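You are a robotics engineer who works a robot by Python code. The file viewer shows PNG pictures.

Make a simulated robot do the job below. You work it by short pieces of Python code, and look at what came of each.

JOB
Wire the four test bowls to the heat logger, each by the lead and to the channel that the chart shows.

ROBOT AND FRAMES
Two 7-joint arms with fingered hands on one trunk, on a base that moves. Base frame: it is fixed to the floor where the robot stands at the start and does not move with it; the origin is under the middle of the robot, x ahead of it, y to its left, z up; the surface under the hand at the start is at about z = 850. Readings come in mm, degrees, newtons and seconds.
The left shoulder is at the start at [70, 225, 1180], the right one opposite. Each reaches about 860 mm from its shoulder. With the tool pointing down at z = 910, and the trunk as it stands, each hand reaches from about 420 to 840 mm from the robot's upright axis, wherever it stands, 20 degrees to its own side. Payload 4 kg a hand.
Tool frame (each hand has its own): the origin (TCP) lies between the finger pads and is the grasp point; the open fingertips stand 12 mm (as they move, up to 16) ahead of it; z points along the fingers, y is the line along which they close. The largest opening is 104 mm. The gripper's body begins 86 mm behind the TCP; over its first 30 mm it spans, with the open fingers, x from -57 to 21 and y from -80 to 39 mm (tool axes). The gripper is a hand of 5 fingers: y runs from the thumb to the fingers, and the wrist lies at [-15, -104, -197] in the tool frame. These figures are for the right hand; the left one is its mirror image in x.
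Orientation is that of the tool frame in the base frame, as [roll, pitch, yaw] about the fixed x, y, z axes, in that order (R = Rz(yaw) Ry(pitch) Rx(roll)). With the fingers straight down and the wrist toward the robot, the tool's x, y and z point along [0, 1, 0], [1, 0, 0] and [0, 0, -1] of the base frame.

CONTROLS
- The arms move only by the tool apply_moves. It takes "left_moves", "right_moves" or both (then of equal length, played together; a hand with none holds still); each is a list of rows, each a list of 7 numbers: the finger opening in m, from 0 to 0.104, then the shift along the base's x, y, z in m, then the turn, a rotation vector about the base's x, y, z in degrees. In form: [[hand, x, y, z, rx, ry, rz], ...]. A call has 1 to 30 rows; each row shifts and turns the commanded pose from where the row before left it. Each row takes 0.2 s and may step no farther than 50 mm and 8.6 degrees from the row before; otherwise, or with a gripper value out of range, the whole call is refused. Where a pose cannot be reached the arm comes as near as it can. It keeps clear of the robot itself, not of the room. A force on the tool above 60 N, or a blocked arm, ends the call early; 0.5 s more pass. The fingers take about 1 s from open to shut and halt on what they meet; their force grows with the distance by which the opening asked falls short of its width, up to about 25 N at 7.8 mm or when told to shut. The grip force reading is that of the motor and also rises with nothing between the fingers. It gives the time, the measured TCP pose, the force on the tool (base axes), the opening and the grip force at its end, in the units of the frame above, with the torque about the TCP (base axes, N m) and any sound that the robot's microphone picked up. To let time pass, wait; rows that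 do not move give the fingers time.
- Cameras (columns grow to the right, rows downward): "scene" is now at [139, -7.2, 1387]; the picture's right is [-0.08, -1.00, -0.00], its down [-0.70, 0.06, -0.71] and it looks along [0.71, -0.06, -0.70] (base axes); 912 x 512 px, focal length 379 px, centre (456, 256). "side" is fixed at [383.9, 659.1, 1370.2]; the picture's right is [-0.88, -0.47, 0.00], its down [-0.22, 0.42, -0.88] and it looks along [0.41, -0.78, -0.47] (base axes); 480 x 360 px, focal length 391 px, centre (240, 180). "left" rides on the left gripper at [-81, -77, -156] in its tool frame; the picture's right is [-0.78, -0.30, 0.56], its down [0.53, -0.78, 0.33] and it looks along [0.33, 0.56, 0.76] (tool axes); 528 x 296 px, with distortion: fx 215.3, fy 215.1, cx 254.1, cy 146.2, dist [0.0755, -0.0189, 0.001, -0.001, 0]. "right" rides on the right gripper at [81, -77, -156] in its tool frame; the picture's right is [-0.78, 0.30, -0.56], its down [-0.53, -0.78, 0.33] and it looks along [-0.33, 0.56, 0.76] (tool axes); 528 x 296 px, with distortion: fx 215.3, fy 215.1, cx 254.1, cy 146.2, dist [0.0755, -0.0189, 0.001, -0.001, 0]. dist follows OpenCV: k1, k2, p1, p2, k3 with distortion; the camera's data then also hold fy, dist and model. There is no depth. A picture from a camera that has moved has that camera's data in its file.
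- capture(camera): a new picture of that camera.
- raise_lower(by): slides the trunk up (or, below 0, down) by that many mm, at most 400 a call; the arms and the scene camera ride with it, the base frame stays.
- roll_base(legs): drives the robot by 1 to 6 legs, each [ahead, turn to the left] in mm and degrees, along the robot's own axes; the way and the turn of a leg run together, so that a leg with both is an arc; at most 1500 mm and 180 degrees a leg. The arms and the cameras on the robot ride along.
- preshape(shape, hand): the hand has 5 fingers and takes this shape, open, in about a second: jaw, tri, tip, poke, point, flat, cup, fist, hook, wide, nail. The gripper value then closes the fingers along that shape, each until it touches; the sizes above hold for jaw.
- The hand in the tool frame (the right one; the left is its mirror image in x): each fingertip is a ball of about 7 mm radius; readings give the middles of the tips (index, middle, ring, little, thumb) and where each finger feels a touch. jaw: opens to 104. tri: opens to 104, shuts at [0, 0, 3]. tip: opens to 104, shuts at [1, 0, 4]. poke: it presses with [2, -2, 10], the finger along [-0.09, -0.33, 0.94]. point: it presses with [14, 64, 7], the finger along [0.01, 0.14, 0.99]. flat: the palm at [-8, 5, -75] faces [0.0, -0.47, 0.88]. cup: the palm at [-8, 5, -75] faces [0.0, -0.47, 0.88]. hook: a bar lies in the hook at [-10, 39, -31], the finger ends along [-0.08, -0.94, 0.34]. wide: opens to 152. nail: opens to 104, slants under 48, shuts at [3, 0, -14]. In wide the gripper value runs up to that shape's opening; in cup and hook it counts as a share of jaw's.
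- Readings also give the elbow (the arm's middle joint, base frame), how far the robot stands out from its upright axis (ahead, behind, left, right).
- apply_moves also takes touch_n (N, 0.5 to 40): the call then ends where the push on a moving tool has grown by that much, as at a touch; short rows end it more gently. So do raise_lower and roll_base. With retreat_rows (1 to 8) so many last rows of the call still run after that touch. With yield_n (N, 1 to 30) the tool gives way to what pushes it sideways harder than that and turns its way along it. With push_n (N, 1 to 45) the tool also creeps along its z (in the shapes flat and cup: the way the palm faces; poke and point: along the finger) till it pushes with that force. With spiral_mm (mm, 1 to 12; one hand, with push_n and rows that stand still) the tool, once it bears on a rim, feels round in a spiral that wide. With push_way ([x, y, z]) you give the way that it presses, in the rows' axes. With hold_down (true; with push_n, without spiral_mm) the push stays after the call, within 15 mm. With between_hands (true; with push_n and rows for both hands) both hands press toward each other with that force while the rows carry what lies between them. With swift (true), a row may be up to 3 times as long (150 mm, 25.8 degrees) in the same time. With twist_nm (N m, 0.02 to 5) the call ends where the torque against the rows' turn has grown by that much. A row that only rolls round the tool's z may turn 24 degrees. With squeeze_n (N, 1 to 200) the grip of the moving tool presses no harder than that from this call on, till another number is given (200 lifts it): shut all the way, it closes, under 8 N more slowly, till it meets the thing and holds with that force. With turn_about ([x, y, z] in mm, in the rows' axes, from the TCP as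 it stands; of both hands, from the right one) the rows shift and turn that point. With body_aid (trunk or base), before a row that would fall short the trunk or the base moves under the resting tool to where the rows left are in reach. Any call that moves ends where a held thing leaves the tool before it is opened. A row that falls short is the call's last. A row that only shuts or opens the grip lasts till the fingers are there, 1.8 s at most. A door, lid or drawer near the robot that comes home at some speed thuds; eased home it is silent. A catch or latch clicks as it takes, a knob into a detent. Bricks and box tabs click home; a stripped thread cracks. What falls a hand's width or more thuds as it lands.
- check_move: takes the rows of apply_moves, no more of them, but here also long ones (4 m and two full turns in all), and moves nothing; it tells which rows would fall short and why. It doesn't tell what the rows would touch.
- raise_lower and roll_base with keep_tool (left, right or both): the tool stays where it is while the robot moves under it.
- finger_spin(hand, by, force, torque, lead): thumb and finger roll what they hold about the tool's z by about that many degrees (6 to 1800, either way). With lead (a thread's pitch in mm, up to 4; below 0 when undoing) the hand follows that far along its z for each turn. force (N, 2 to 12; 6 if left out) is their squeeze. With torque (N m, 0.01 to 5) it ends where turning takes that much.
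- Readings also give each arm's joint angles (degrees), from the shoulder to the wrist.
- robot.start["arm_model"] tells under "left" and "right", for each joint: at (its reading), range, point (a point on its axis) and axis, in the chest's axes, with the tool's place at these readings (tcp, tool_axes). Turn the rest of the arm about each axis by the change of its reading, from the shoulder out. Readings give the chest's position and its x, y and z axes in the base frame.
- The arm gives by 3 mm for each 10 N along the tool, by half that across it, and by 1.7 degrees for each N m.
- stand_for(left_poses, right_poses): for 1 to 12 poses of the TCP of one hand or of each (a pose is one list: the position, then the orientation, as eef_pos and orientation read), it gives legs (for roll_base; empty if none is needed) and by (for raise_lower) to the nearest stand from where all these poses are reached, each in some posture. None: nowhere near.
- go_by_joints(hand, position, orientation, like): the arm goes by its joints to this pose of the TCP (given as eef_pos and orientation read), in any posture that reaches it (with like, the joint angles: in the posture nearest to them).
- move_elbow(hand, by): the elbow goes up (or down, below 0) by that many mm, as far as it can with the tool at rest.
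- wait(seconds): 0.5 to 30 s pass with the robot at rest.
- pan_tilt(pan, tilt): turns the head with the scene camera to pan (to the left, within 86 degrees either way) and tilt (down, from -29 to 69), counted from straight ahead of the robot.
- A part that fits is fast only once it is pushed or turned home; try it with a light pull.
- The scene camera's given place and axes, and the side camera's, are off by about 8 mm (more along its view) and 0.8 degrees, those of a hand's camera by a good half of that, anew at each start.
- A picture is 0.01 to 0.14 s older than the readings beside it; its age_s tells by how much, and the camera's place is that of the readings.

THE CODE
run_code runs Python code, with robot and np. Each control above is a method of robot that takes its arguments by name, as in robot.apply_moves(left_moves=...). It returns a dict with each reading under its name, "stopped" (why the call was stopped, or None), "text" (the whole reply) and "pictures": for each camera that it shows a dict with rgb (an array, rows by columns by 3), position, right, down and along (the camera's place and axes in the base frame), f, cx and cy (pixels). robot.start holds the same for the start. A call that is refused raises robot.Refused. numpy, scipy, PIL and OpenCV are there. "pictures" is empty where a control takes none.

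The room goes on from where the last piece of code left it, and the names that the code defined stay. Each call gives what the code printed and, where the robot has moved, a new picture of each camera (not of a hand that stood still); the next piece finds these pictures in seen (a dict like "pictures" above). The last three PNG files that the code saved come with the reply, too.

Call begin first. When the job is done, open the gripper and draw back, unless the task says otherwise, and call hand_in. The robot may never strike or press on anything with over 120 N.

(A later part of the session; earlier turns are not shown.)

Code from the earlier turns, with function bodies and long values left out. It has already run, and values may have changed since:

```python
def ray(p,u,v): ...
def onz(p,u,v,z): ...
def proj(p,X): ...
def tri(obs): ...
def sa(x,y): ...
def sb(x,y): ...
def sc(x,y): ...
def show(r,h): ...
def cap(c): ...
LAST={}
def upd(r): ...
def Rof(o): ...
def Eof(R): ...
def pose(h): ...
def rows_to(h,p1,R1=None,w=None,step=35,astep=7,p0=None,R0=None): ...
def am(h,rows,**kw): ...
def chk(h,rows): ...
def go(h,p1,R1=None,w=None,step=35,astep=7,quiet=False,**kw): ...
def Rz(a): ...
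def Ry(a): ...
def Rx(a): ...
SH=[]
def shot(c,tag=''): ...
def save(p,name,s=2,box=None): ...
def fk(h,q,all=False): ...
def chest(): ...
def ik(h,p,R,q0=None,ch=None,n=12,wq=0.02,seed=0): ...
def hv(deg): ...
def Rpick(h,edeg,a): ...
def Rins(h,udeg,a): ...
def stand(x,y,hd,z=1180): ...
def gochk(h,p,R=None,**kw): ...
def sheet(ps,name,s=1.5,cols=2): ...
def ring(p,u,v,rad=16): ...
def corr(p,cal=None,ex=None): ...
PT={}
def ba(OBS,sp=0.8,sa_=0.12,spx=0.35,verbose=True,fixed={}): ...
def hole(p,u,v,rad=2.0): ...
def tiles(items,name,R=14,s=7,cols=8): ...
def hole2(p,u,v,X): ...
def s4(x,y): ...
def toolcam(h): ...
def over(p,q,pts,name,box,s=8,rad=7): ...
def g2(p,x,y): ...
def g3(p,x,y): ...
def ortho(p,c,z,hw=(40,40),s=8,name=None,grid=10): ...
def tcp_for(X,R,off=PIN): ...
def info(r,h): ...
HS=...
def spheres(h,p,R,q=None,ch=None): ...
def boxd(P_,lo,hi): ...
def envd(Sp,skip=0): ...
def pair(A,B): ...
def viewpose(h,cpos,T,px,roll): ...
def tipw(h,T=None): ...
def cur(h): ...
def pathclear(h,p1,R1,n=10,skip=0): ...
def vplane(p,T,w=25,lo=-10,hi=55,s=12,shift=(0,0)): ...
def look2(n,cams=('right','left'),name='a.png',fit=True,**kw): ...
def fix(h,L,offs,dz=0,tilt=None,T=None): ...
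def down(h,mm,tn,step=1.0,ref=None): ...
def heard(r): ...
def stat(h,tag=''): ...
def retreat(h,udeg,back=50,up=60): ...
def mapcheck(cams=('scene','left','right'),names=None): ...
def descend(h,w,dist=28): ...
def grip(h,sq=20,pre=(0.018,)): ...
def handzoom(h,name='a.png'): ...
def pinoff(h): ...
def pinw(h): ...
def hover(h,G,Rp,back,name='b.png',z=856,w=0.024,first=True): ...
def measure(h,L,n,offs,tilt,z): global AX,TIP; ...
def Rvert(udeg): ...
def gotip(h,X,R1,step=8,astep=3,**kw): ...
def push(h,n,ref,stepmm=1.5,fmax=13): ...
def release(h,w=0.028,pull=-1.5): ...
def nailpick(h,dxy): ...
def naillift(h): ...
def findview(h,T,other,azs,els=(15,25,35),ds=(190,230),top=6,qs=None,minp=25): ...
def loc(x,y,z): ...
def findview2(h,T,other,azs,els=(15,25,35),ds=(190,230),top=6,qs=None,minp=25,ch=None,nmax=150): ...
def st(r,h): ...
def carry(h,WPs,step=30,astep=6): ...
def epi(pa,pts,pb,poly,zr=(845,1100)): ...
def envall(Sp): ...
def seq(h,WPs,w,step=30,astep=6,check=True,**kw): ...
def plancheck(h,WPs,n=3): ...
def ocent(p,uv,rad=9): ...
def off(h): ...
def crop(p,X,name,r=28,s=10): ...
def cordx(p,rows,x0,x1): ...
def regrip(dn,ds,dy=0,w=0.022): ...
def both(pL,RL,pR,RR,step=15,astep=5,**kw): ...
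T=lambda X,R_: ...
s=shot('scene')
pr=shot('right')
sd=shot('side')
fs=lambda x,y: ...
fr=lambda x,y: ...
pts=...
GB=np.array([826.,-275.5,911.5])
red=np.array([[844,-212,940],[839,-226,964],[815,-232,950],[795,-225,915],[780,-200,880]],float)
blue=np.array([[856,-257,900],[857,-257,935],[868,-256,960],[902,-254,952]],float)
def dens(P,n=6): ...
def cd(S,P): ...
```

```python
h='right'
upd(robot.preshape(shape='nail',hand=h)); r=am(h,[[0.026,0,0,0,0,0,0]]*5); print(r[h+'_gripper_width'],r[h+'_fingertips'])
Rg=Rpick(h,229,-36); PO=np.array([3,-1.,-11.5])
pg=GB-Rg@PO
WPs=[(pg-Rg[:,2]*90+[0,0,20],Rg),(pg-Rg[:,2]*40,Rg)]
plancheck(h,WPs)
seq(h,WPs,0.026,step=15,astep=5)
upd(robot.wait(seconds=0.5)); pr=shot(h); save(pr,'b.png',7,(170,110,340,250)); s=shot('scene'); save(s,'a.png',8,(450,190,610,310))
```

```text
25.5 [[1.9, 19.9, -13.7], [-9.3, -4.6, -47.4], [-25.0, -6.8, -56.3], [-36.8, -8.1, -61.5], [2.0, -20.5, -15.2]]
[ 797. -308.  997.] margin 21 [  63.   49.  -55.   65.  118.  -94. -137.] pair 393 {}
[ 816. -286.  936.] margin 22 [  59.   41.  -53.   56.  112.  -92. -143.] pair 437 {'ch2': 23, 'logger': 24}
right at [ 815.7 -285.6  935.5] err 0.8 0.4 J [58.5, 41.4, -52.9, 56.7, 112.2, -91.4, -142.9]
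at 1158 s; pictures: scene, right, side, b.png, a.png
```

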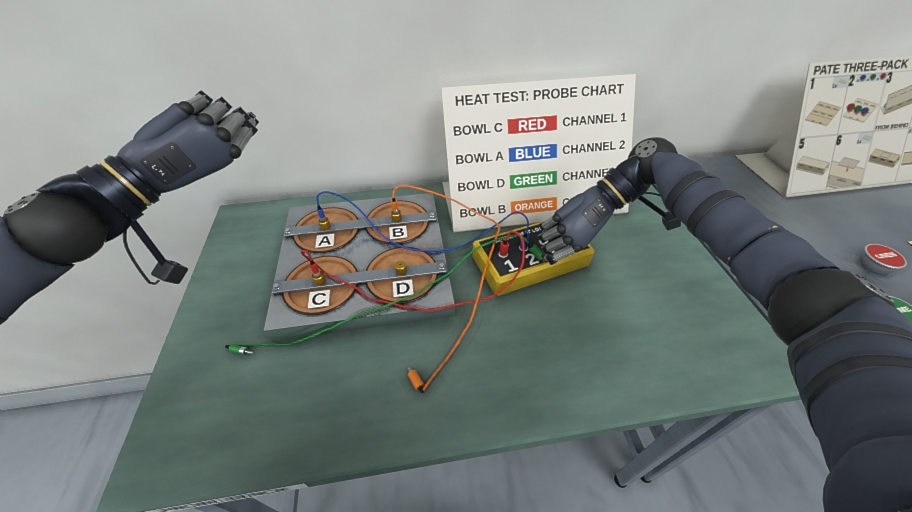

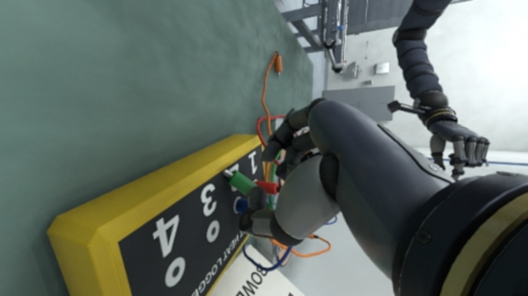

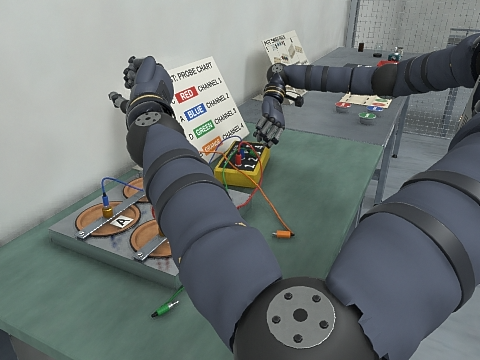

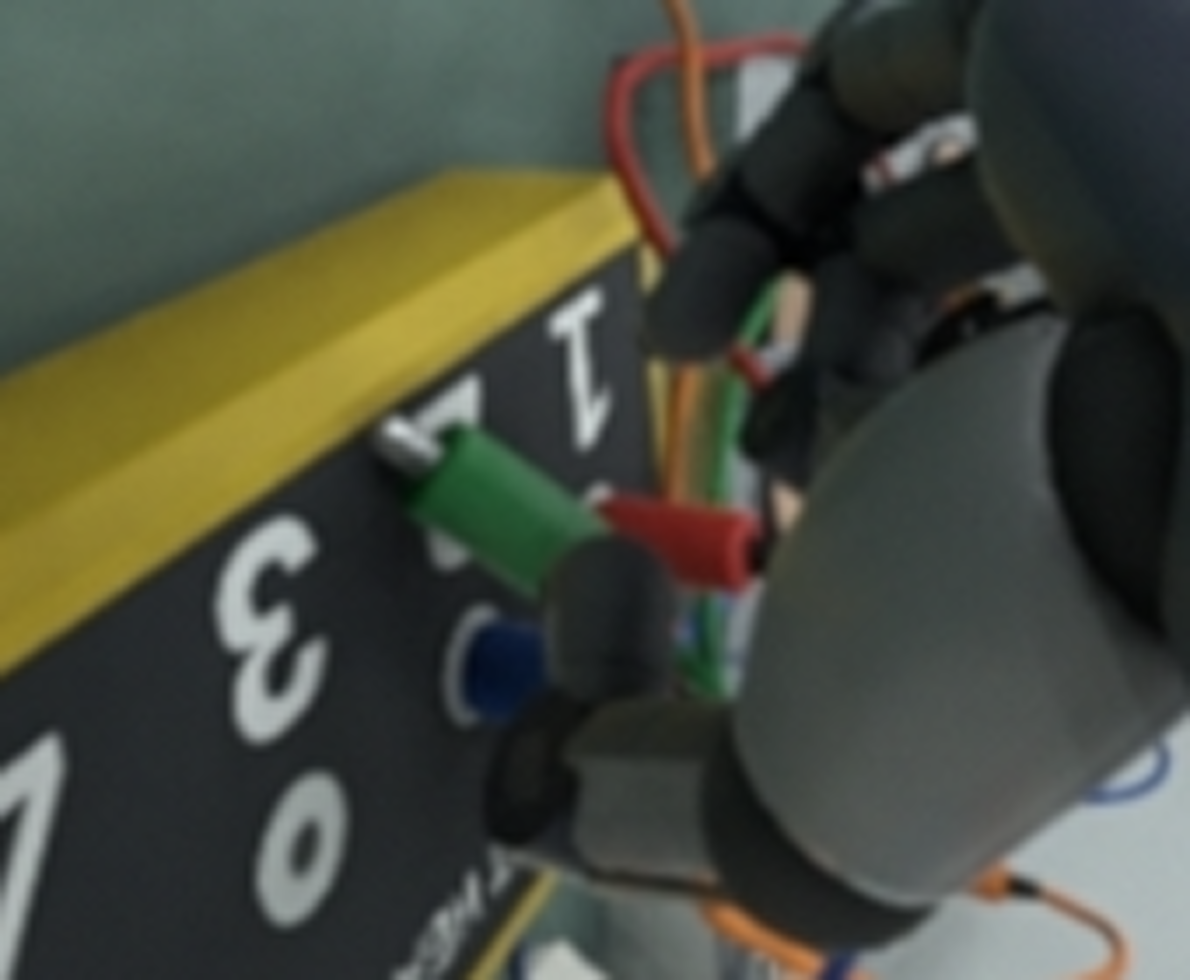

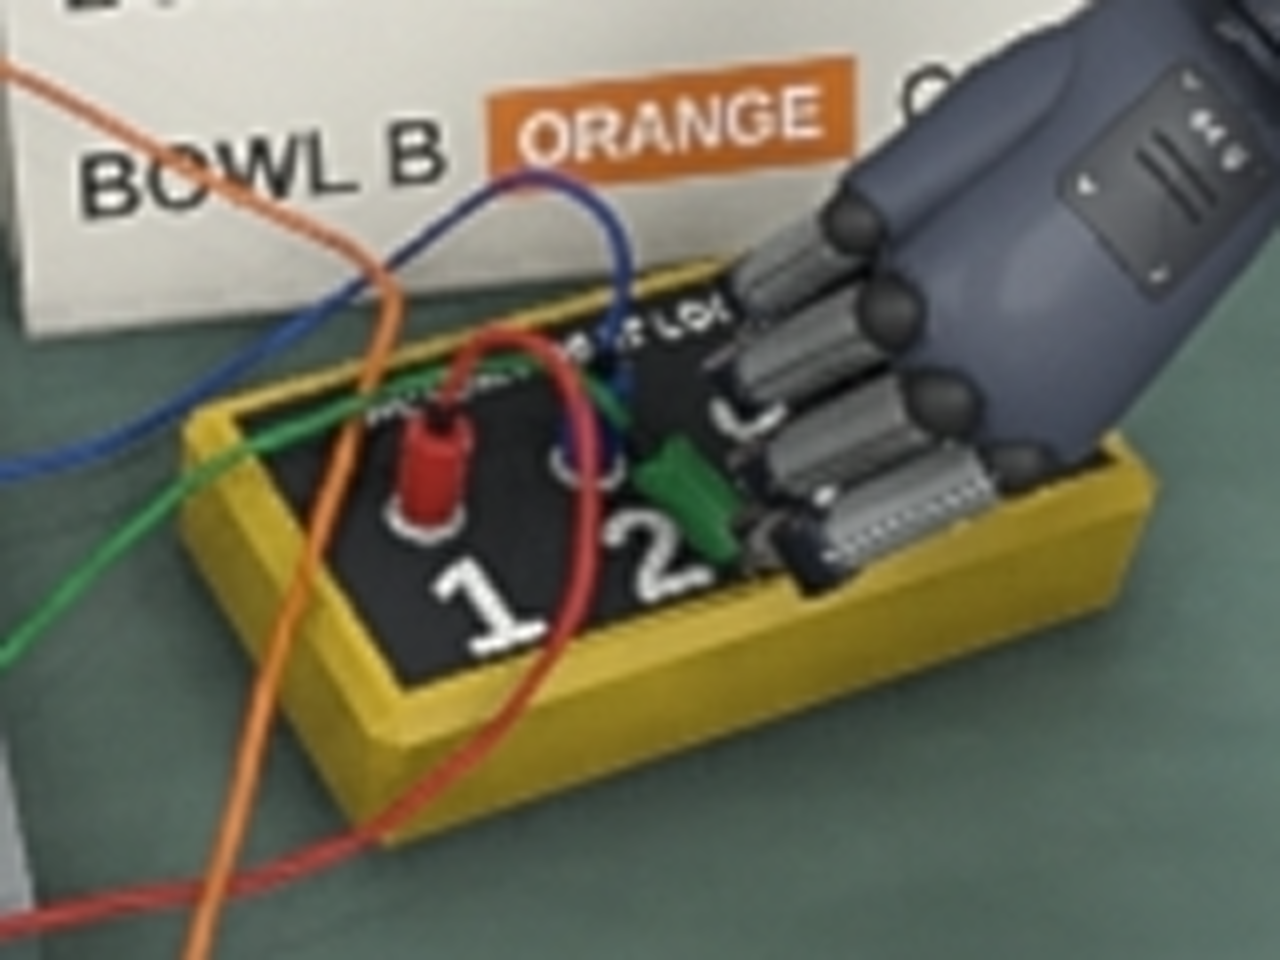

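```python
fr2=lambda x,y:(corr(pr),170+(x+.5)/7-.5,110+(y+.5)/7-.5)
pr_old=SH[-4] if SH[-4]['cam']=='right' else None
print([ (x['cam'],x['last']['time_s']) for x in SH[-6:]])
fr1=lambda x,y:(corr(pr_old),130+(x+.5)/7-.5,90+(y+.5)/7-.5)
pts={'pin tip':((757,565),(243,773),(383,430)),'front':((738,538),(300,775),(432,466)),'ch3':((750,410),(330,1025),(302,848))}
for k,(a,b,c) in pts.items():
    X,e=tri([fs(*a),fr1(*b),fr2(*c)]); X2,e2=tri([fr1(*b),fr2(*c)]); print(k,X.round(1),e,X2.round(1),e2)
# overlay of the barrel's axis in the new view
p_,R_=pose(h)
for nm,X in [('GB',GB),('rear',[835.1,-265.4,921.2]),('ft0',p_+R_@LAST[h+'_fingertips'][0]),('ft4',p_+R_@LAST[h+'_fingertips'][4]),('ch3',PT['ch3'])]:
    print(nm,((proj(corr(pr),X)[0]-[170,110]+.5)*7).round())
```

```text
[('scene', 1148.1), ('scene', 1151.2), ('right', 1151.2), ('side', 1151.2), ('right', 1158.0), ('scene', 1158.0)]
pin tip [ 813.1 -287.9  900.5] [1.3, 1.3, 0.8] [ 811.7 -289.9  901.9] [0.3, 0.3]
front [ 818.2 -283.4  906. ] [0.8, 0.8, 0.6] [ 817.3 -284.8  907.1] [0.0, 0.0]
ch3 [ 866.5 -302.4  898.7] [1.1, 1.2, 0.7] [ 864.6 -304.2  900.3] [0.3, 0.3]
GB [491. 519.]
rear [581. 574.]
ft0 [704. 318.]
ft4 [624. 593.]
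ch3 [303. 844.]
at 1158 s; pictures: none, as the robot has not moved
```

```python
GB=np.array([825,-273.5,914.5]); PO=np.array([2.5,0.,-13.]); pg=GB-Rg@PO
go(h,pg-Rg[:,2]*25,Rg,step=5)
r=go(h,pg,Rg,step=3,touch_n=2.5); st(r,h)
upd(robot.wait(seconds=0.5)); pr=handzoom(h,'b.png'); s=shot('scene'); save(s,'a.png',8,(450,190,610,310))
```

```text
right at [ 821.9 -277.5  926.2] err 0.6 mm 0.2 deg F [-0.1, 0.0, -0.1] w 25.5 J [58.5, 39.4, -52.9, 54.3, 111.6, -90.9, -143.9]
right at [ 829.9 -266.5  905.7] err 1.5 mm 0.2 deg F [-0.8, 0.1, -0.1] w 25.5 J [58.6, 35.7, -53.4, 49.0, 110.2, -90.2, -146.7]
t 1161.2 w 25.5 gf 0.0 [] F [-0.8, 0.1, -0.1] []
at 1162 s; pictures: scene, right, side, b.png, a.png
```

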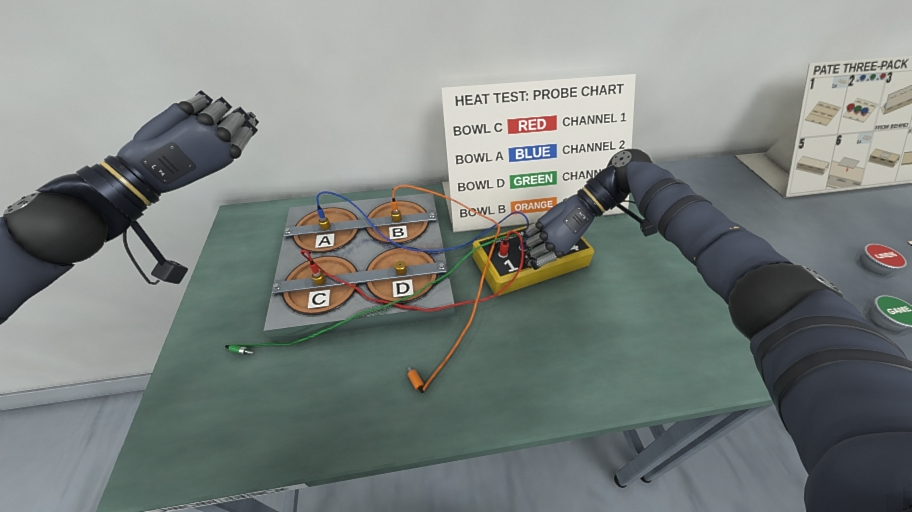

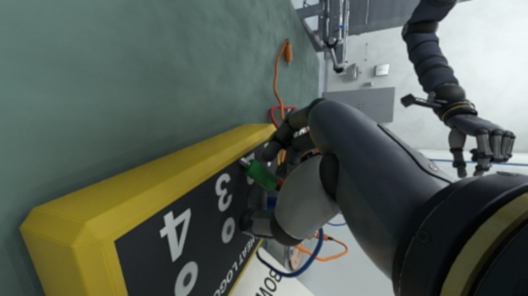

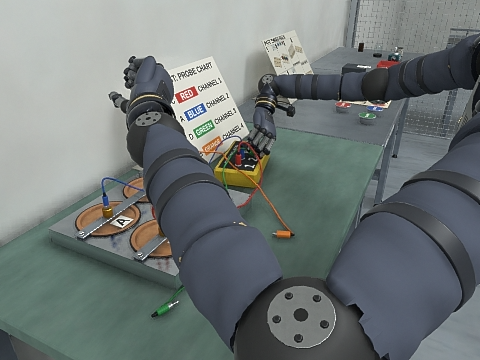

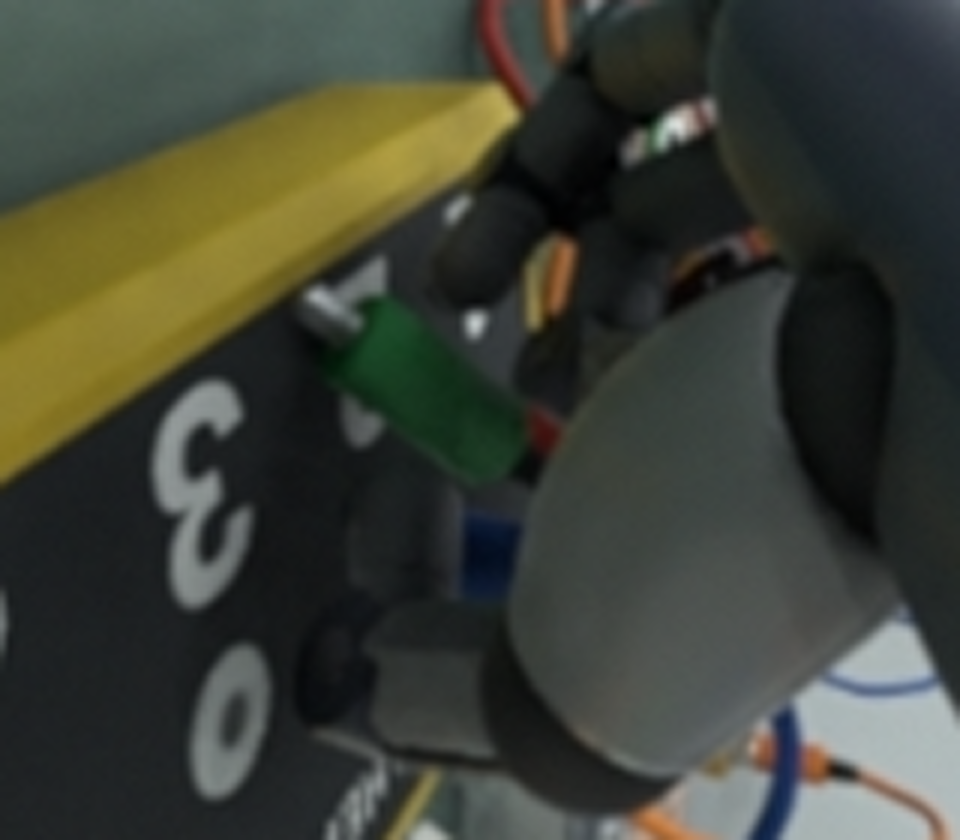

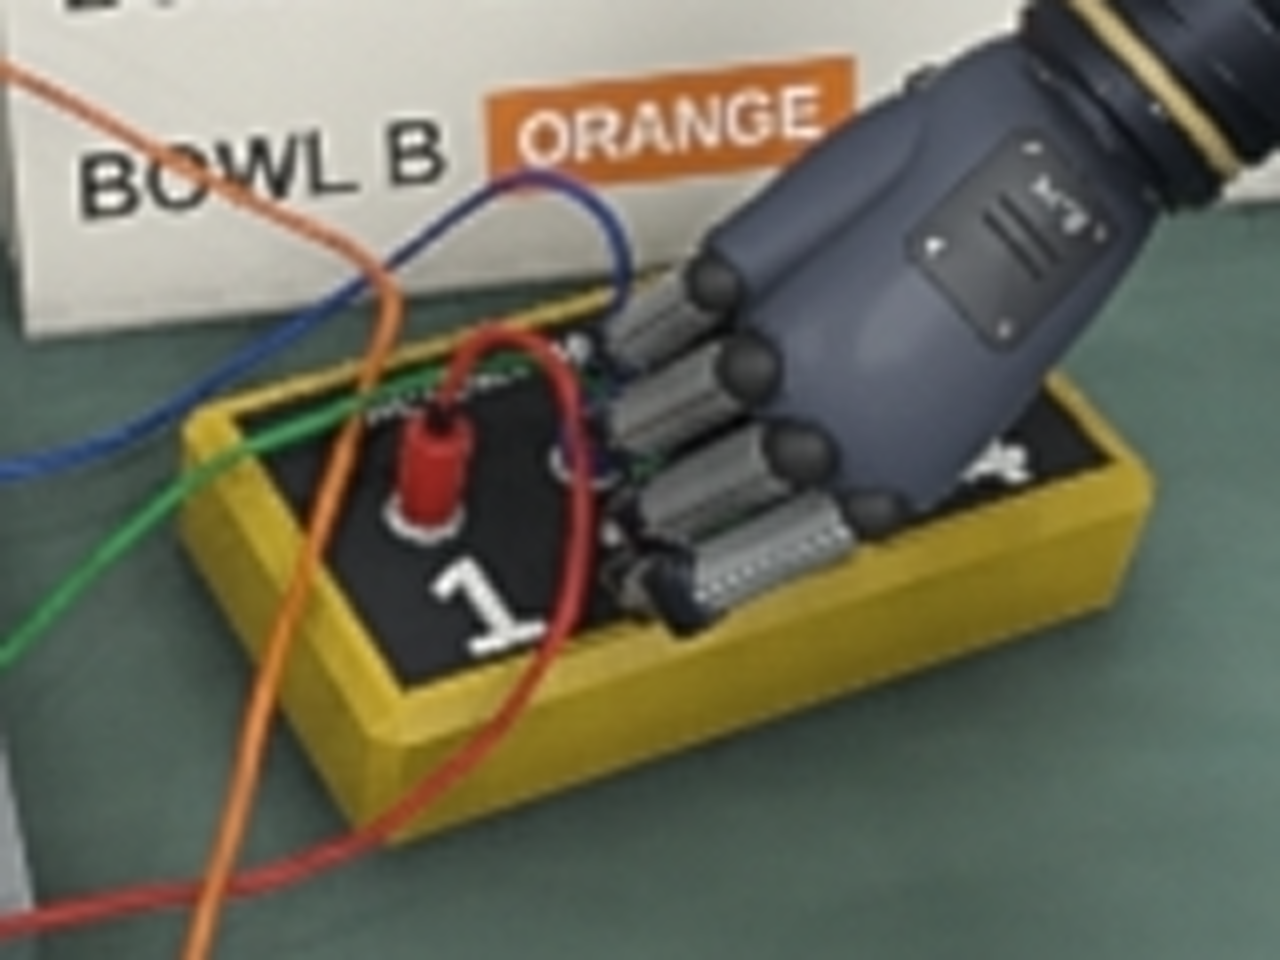

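```python
r=am(h,[[0.0,0,0,0,0,0,0]]*5,squeeze_n=5); st(r,h); print(r[h+'_fingertips'])
handzoom(h)
```

```text
t 1164.0 w 8.3 gf 4.9 [[2.3, 5.7, -11.9], None, None, None, [2.9, -8.9, -12.3]] F [-0.8, -0.7, -0.4] []
[[3.9, 10.8, -12.8], [-8.8, -2.7, -56.8], [-25.0, -6.4, -63.2], [-36.1, -5.7, -69.3], [3.0, -14.0, -14.9]]
at 1164 s; pictures: scene, right, side, a.png
```

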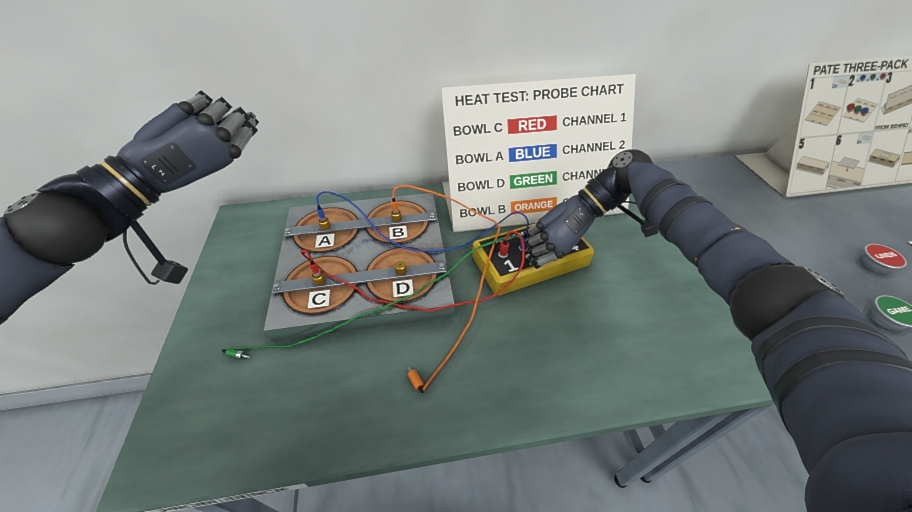

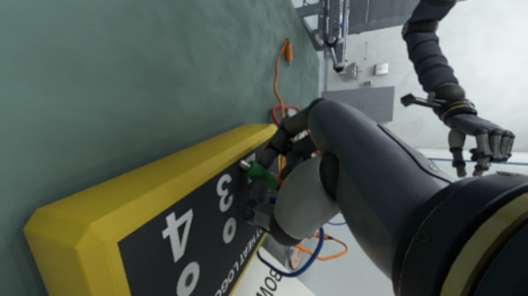

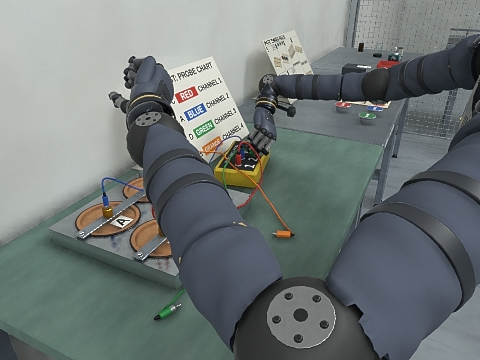

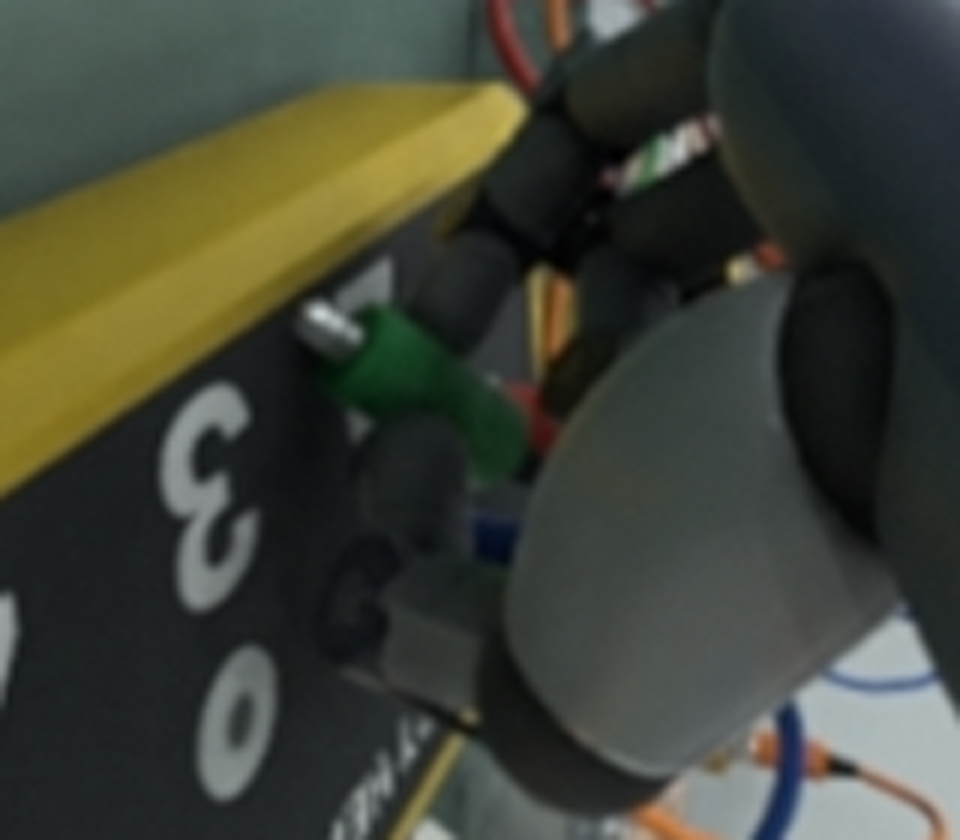

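```python
r=am(h,[[0.0,0,0,0,0,0,0]]*3,squeeze_n=10); st(r,h)
r=am(h,[[0.0,-0.001,-0.001,0.003,0,0,0]]*3); st(r,h)
r=am(h,[[0.0,0,0,0,0,0,0]]*5,squeeze_n=20); st(r,h)
if not r['stopped']: r=am(h,[[0.0,-0.001,-0.002,0.008,0,0,0]]*11); st(r,h)
handzoom(h,'b.png'); s=shot('scene'); save(s,'a.png',3,(170,170,640,440))
for (x,y) in[(640,-300),(660,-380),(700,-450)]:
  for e in(130,150,170,190):
    R=Rpick(h,e,29); p=tcp_for([x,y,857],R,pinoff(h)); r_=ik(h,p,R,np.array(LAST[h+'_joint angles']))[0]; S=spheres(h,p,R,r_[2]); print(x,y,e,r_[:3],envall(S))
```

```text
t 1164.7 w 8.2 gf 9.6 [[3.5, 6.0, -11.8], None, None, None, [3.1, -9.3, -12.8]] F [-0.1, 0.4, 0.2] []
t 1165.7 w 7.7 gf 10.1 [[4.3, 5.6, -11.5], None, None, None, [2.3, -9.0, -12.6]] F [-0.5, 0.5, 0.3] []
t 1166.8 w 6.2 gf 20.4 [[1.9, 4.9, -10.6], None, None, None, [2.4, -9.0, -12.5]] F [-0.1, -0.1, 0.3] []
t 1169.4 w 6.2 gf 19.8 [[2.0, 4.6, -11.0], None, None, None, [2.3, -9.2, -11.8]] F [-0.4, -0.1, -0.6] []
640 -300 130 (np.float64(0.0), 47, array([ 24.,  68., -49.,  97., 112., -46., -31.])) {'table': -14}
640 -300 150 (np.float64(0.0), 48, array([ 31.,  60., -50.,  87., 112., -67., -45.])) {'table': -14}
640 -300 170 (np.float64(0.0), 34, array([ 43.,  54., -61.,  78., 113., -81., -59.])) {'table': -14}
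640 -300 190 (np.float64(0.0), 25, array([ 55.,  48., -75.,  72., 114., -90., -73.])) {'table': -14}
660 -380 130 (np.float64(0.0), 42, array([ 26.,  69., -48.,  83., 122., -56., -45.])) {'table': -14}
660 -380 150 (np.float64(0.0), 39, array([ 35.,  60., -49.,  72., 117., -76., -57.])) {'table': -14}
660 -380 170 (np.float64(0.0), 26, array([ 49.,  54., -64.,  62., 117., -89., -72.])) {'table': -14}
660 -380 190 (np.float64(0.0), 18, array([ 59.,  48., -79.,  56., 116., -97., -87.])) {'table': -14}
700 -450 130 (np.float64(0.0), 43, array([ 34.,  61., -44.,  60., 120., -72., -54.])) {'table': -14}
700 -450 150 (np.float64(0.0), 25, array([ 46.,  52., -50.,  44., 113., -90., -70.])) {'table': -14}
700 -450 170 (np.float64(0.0), 13, array([  59.,   42.,  -67.,   26.,  112., -102.,  -91.])) {'table': -14}
700 -450 190 (np.float64(2.7), 4, array([  65.,   29.,  -75.,    7.,  103., -111., -114.])) {'table': -14}
at 1170 s; pictures: scene, right, side, b.png, a.png
```

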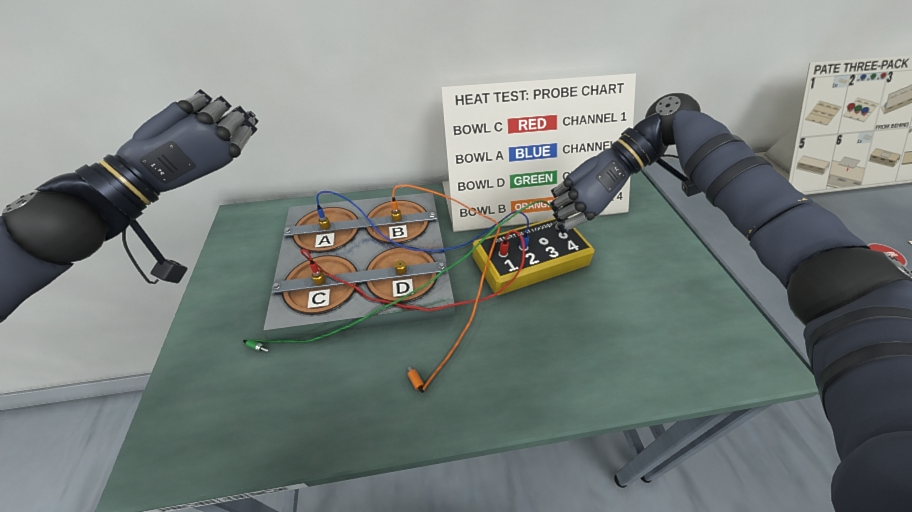

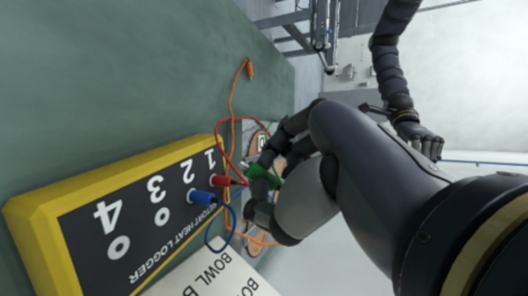

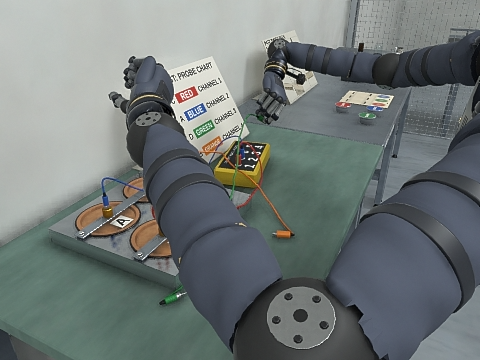

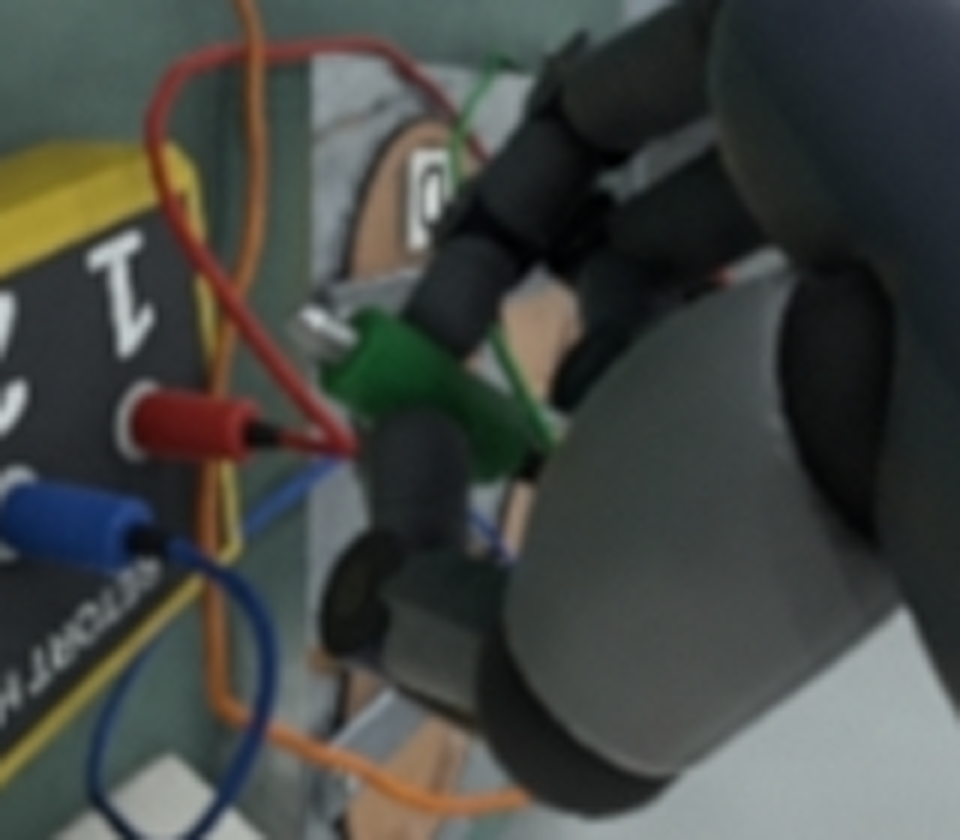

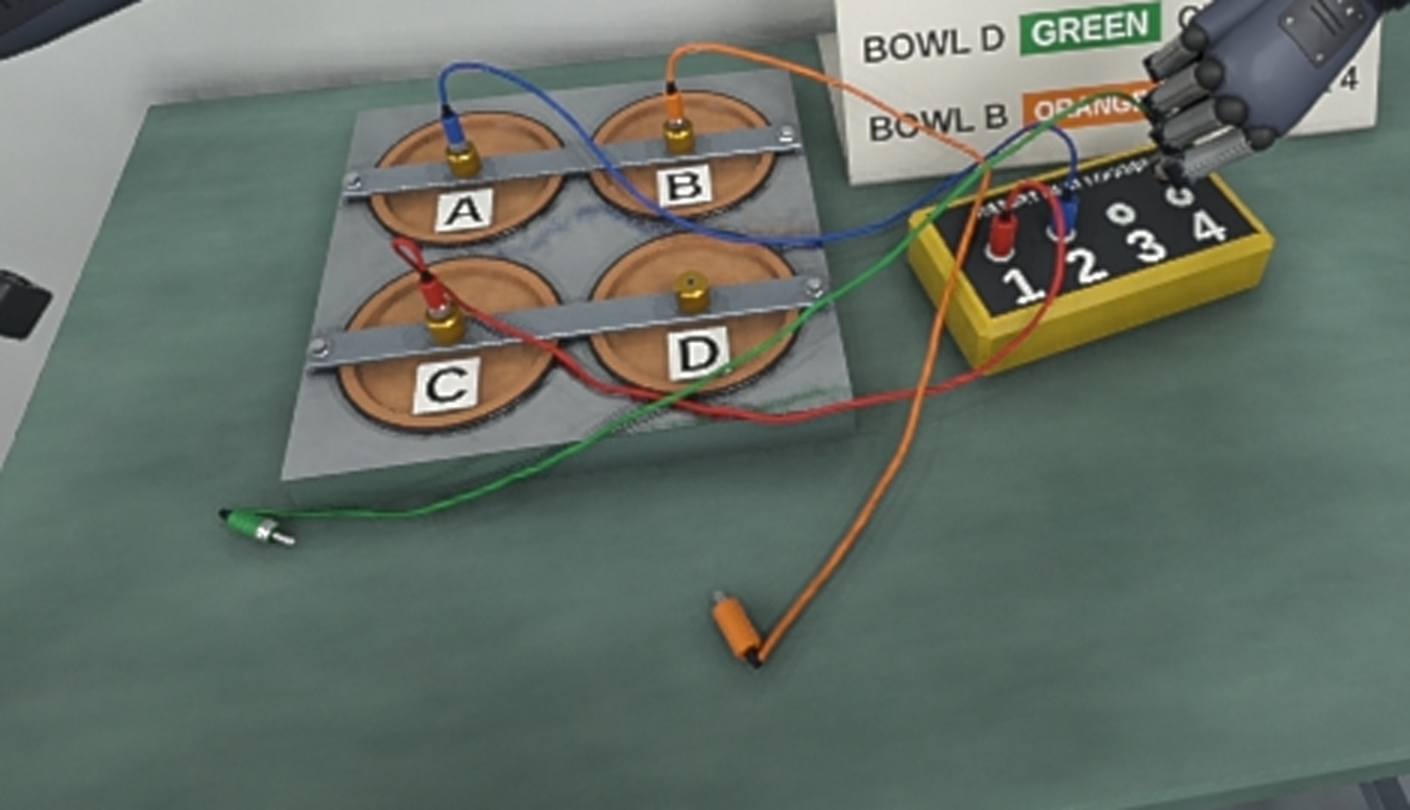

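```python
TIP=np.array([2.5,-2,-11.5])
WP=[(np.array([750,-320,1000.]),Rpick(h,205,-20)),(np.array([670,-320,930.]),Rpick(h,175,-5)),(np.array([645,-310,880.]),Rpick(h,160,0))]
plancheck(h,[(X-R@TIP,R) for X,R in WP])
ok=carry(h,WP,step=12,astep=3)
if ok:
    r=am(h,[[0.0,0,0,-0.004,0,0,0]]*3+[[0.0,0,0,-0.0015,0,0,0]]*10,touch_n=2); st(r,h); print(tipw(h),pose(h)[0])
handzoom(h,'b.png'); s=shot('scene'); save(s,'a.png',3,(170,170,640,440))
```

```text
[ 755. -316.  990.] margin 26 [  60.   59.  -57.   85.  113.  -81. -102.] pair 421 {}
[ 674. -318.  919.] margin 40 [ 35.  67. -44. 103. 101. -65. -65.] pair 427 {}
[ 648. -309.  868.] margin 37 [ 20.  67. -37. 107.  92. -56. -49.] pair 455 {'table': 4}
t 1175.7 w 6.5 gf 19.5 [[1.7, 4.4, -11.4], None, None, None, [2.3, -8.9, -13.5]] F [0.0, -0.6, -0.2] []
tip [ 645.39 -310.12  880.91] J [37.0, 72.1, -59.6, 107.1, 98.2, -47.3, -50.6]
STOP stopped in row 12 (right hand): the force on the tool changed by as much as was asked; the commanded pose now lies on the row's line, as far along as the tool got
t 1178.6 w 6.9 gf 19.8 [[1.0, 4.4, -9.8], None, None, None, [1.8, -8.9, -12.7]] F [-0.3, -0.1, 1.5] []
[ 644.88 -311.52  857.9 ] [ 647.9 -310.5  846.4]
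at 1179 s; pictures: scene, right, side, b.png, a.png
```

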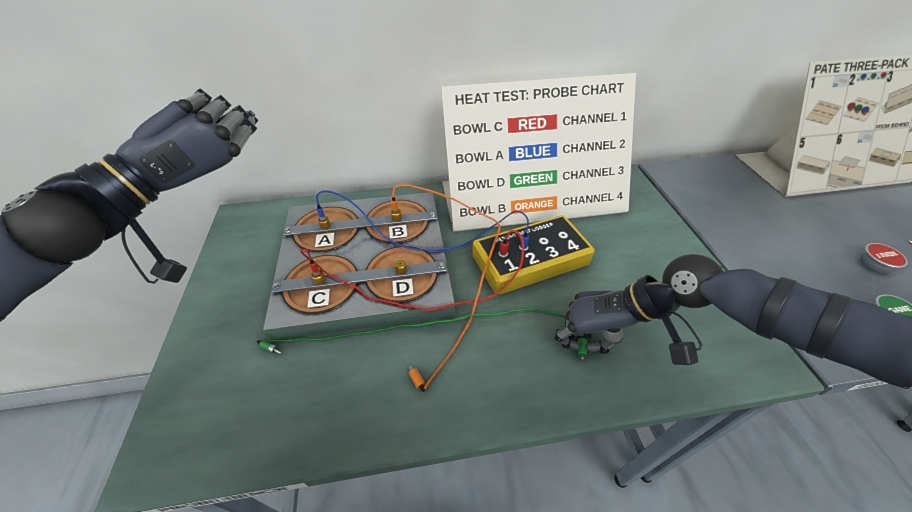

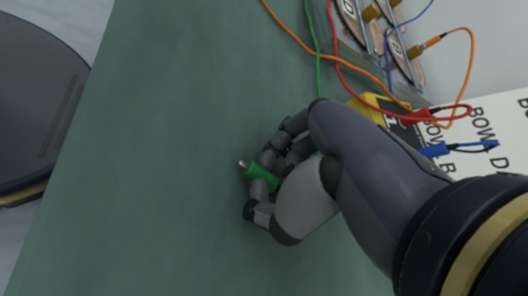

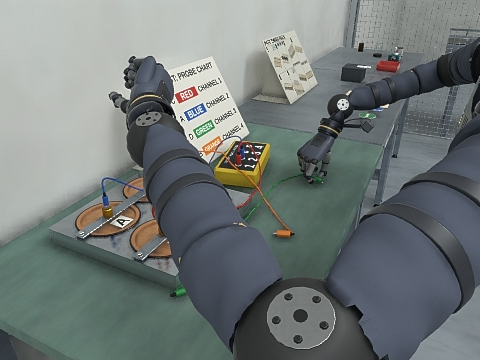

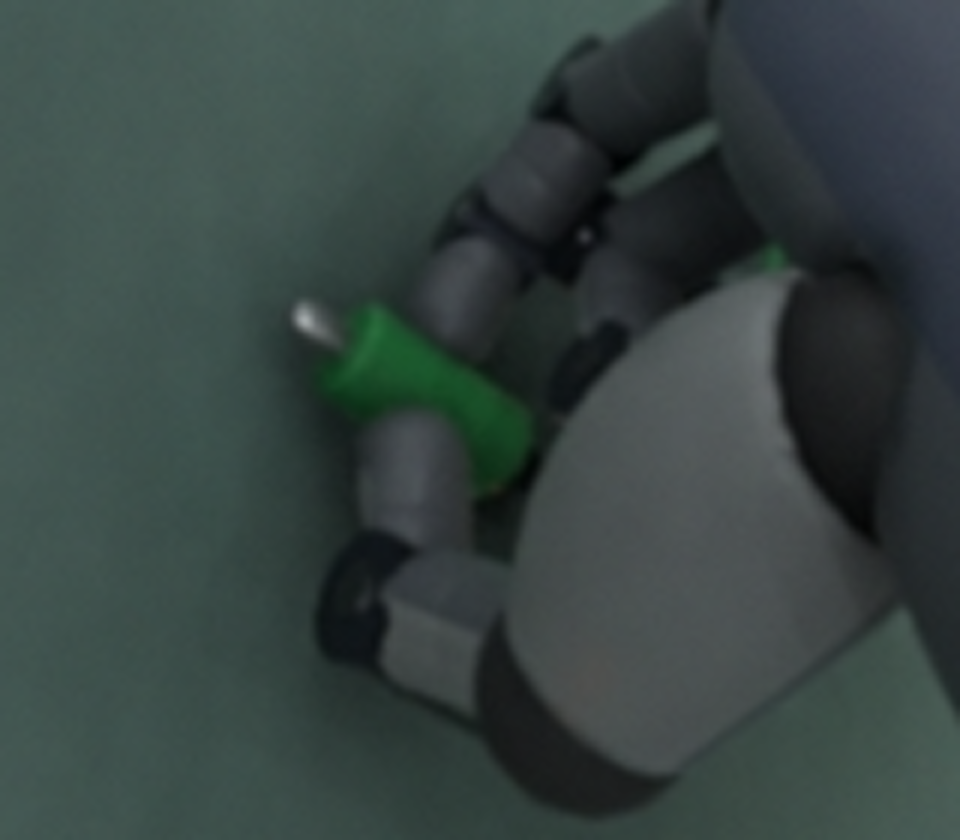

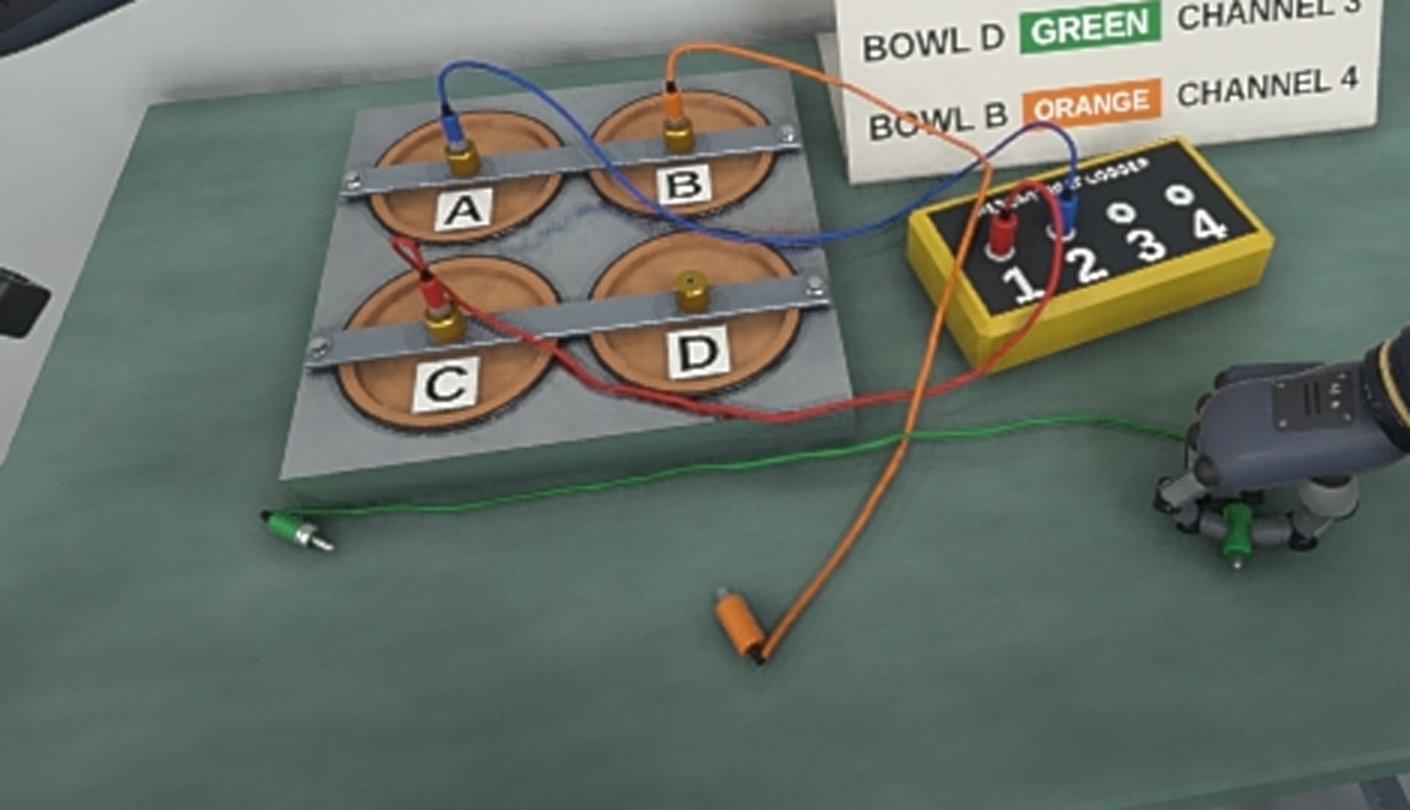

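```python
r=am(h,[[0.014,0,0,0,0,0,0],[0.02,0,0,0,0,0,0],[0.026,0,0,0,0,0,0],[0.026,0,0,0,0,0,0]]); st(r,h)
am(h,[[0.026,0,0,0.007,0,0,0]]*4)
G=np.array([645,-311.,858.]); Rp=Rpick(h,160,30)
hover(h,G,Rp,hv(160)*0,z=857,w=0.026,first=False)
```

```text
t 1180.5 w 26.3 gf 0.1 [] F [-0.2, -0.6, 0.4] []
right at [ 639.7 -308.1  867.5] err 1.5 mm 0.4 deg F [-0.1, 0.1, 0.3] w 26.3 J [43.8, 59.9, -61.1, 82.9, 117.9, -74.8, -52.0]
pinch [ 644.34 -309.68  881.4 ] elbow [421.0, -530.1, 1118.9]
at 1184 s; pictures: scene, right, side, b.png
```

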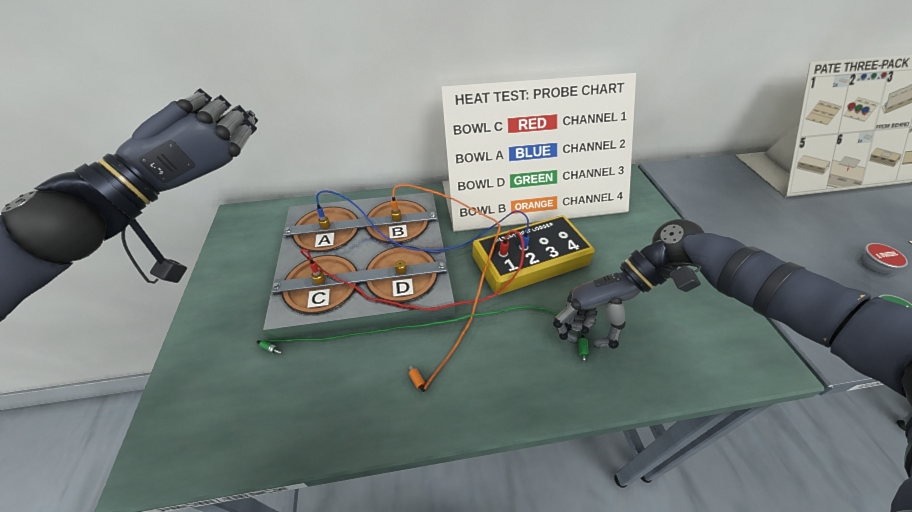

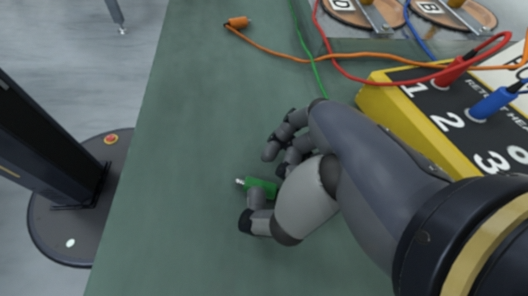

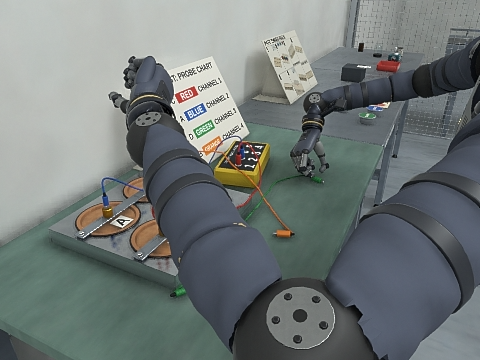

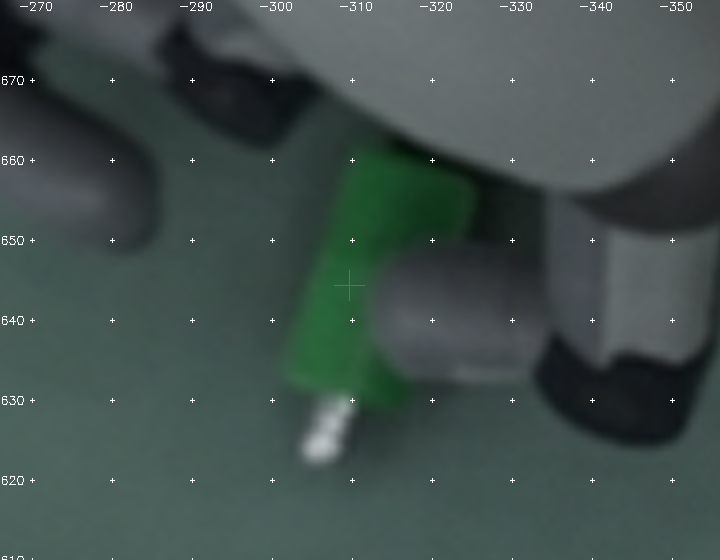

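```python
nailpick(h,(3.0,-2.2))
t=LAST.get(h+'_touch')
if t and t[0] and t[4] and -14.5<(t[0][2]+t[4][2])/2<-8.5: naillift(h); print(LAST[h+'_gripper_width'])
```

```text
STOP stopped in row 13 (right hand): the force on the tool changed by as much as was asked; the commanded pose now lies on the row's line, as far along as the tool got
[ 648.04 -311.88  858.1 ] [None, [-12.2, 0.0, -23.7], None, None, None] [0.2, -0.2, 1.5]
[ 646.91 -311.9   858.11] 8.8 5.0 [[1.5, 7.7, -11.5], None, None, None, [2.9, -9.0, -15.1]] [0.2, -0.5, 3.7]
9.7 [[3.5, 6.1, -12.7], None, None, None, [1.6, -9.3, -14.2]] [-0.3, -0.2, 2.5]
10.5 [[4.2, 6.3, -13.0], None, None, None, [3.1, -8.8, -14.9]] [0.8, 0.1, -0.5]
20.0 [[3.4, 6.2, -12.6], None, None, None, [2.8, -8.5, -14.3]] [0.2, -0.4, -0.1]
20.1 [[4.4, 6.3, -13.1], None, None, None, [3.7, -8.9, -14.0]] [-0.1, 0.5, -1.4]
7.3
at 1195 s; pictures: scene, right, side, b.png, a.png
```

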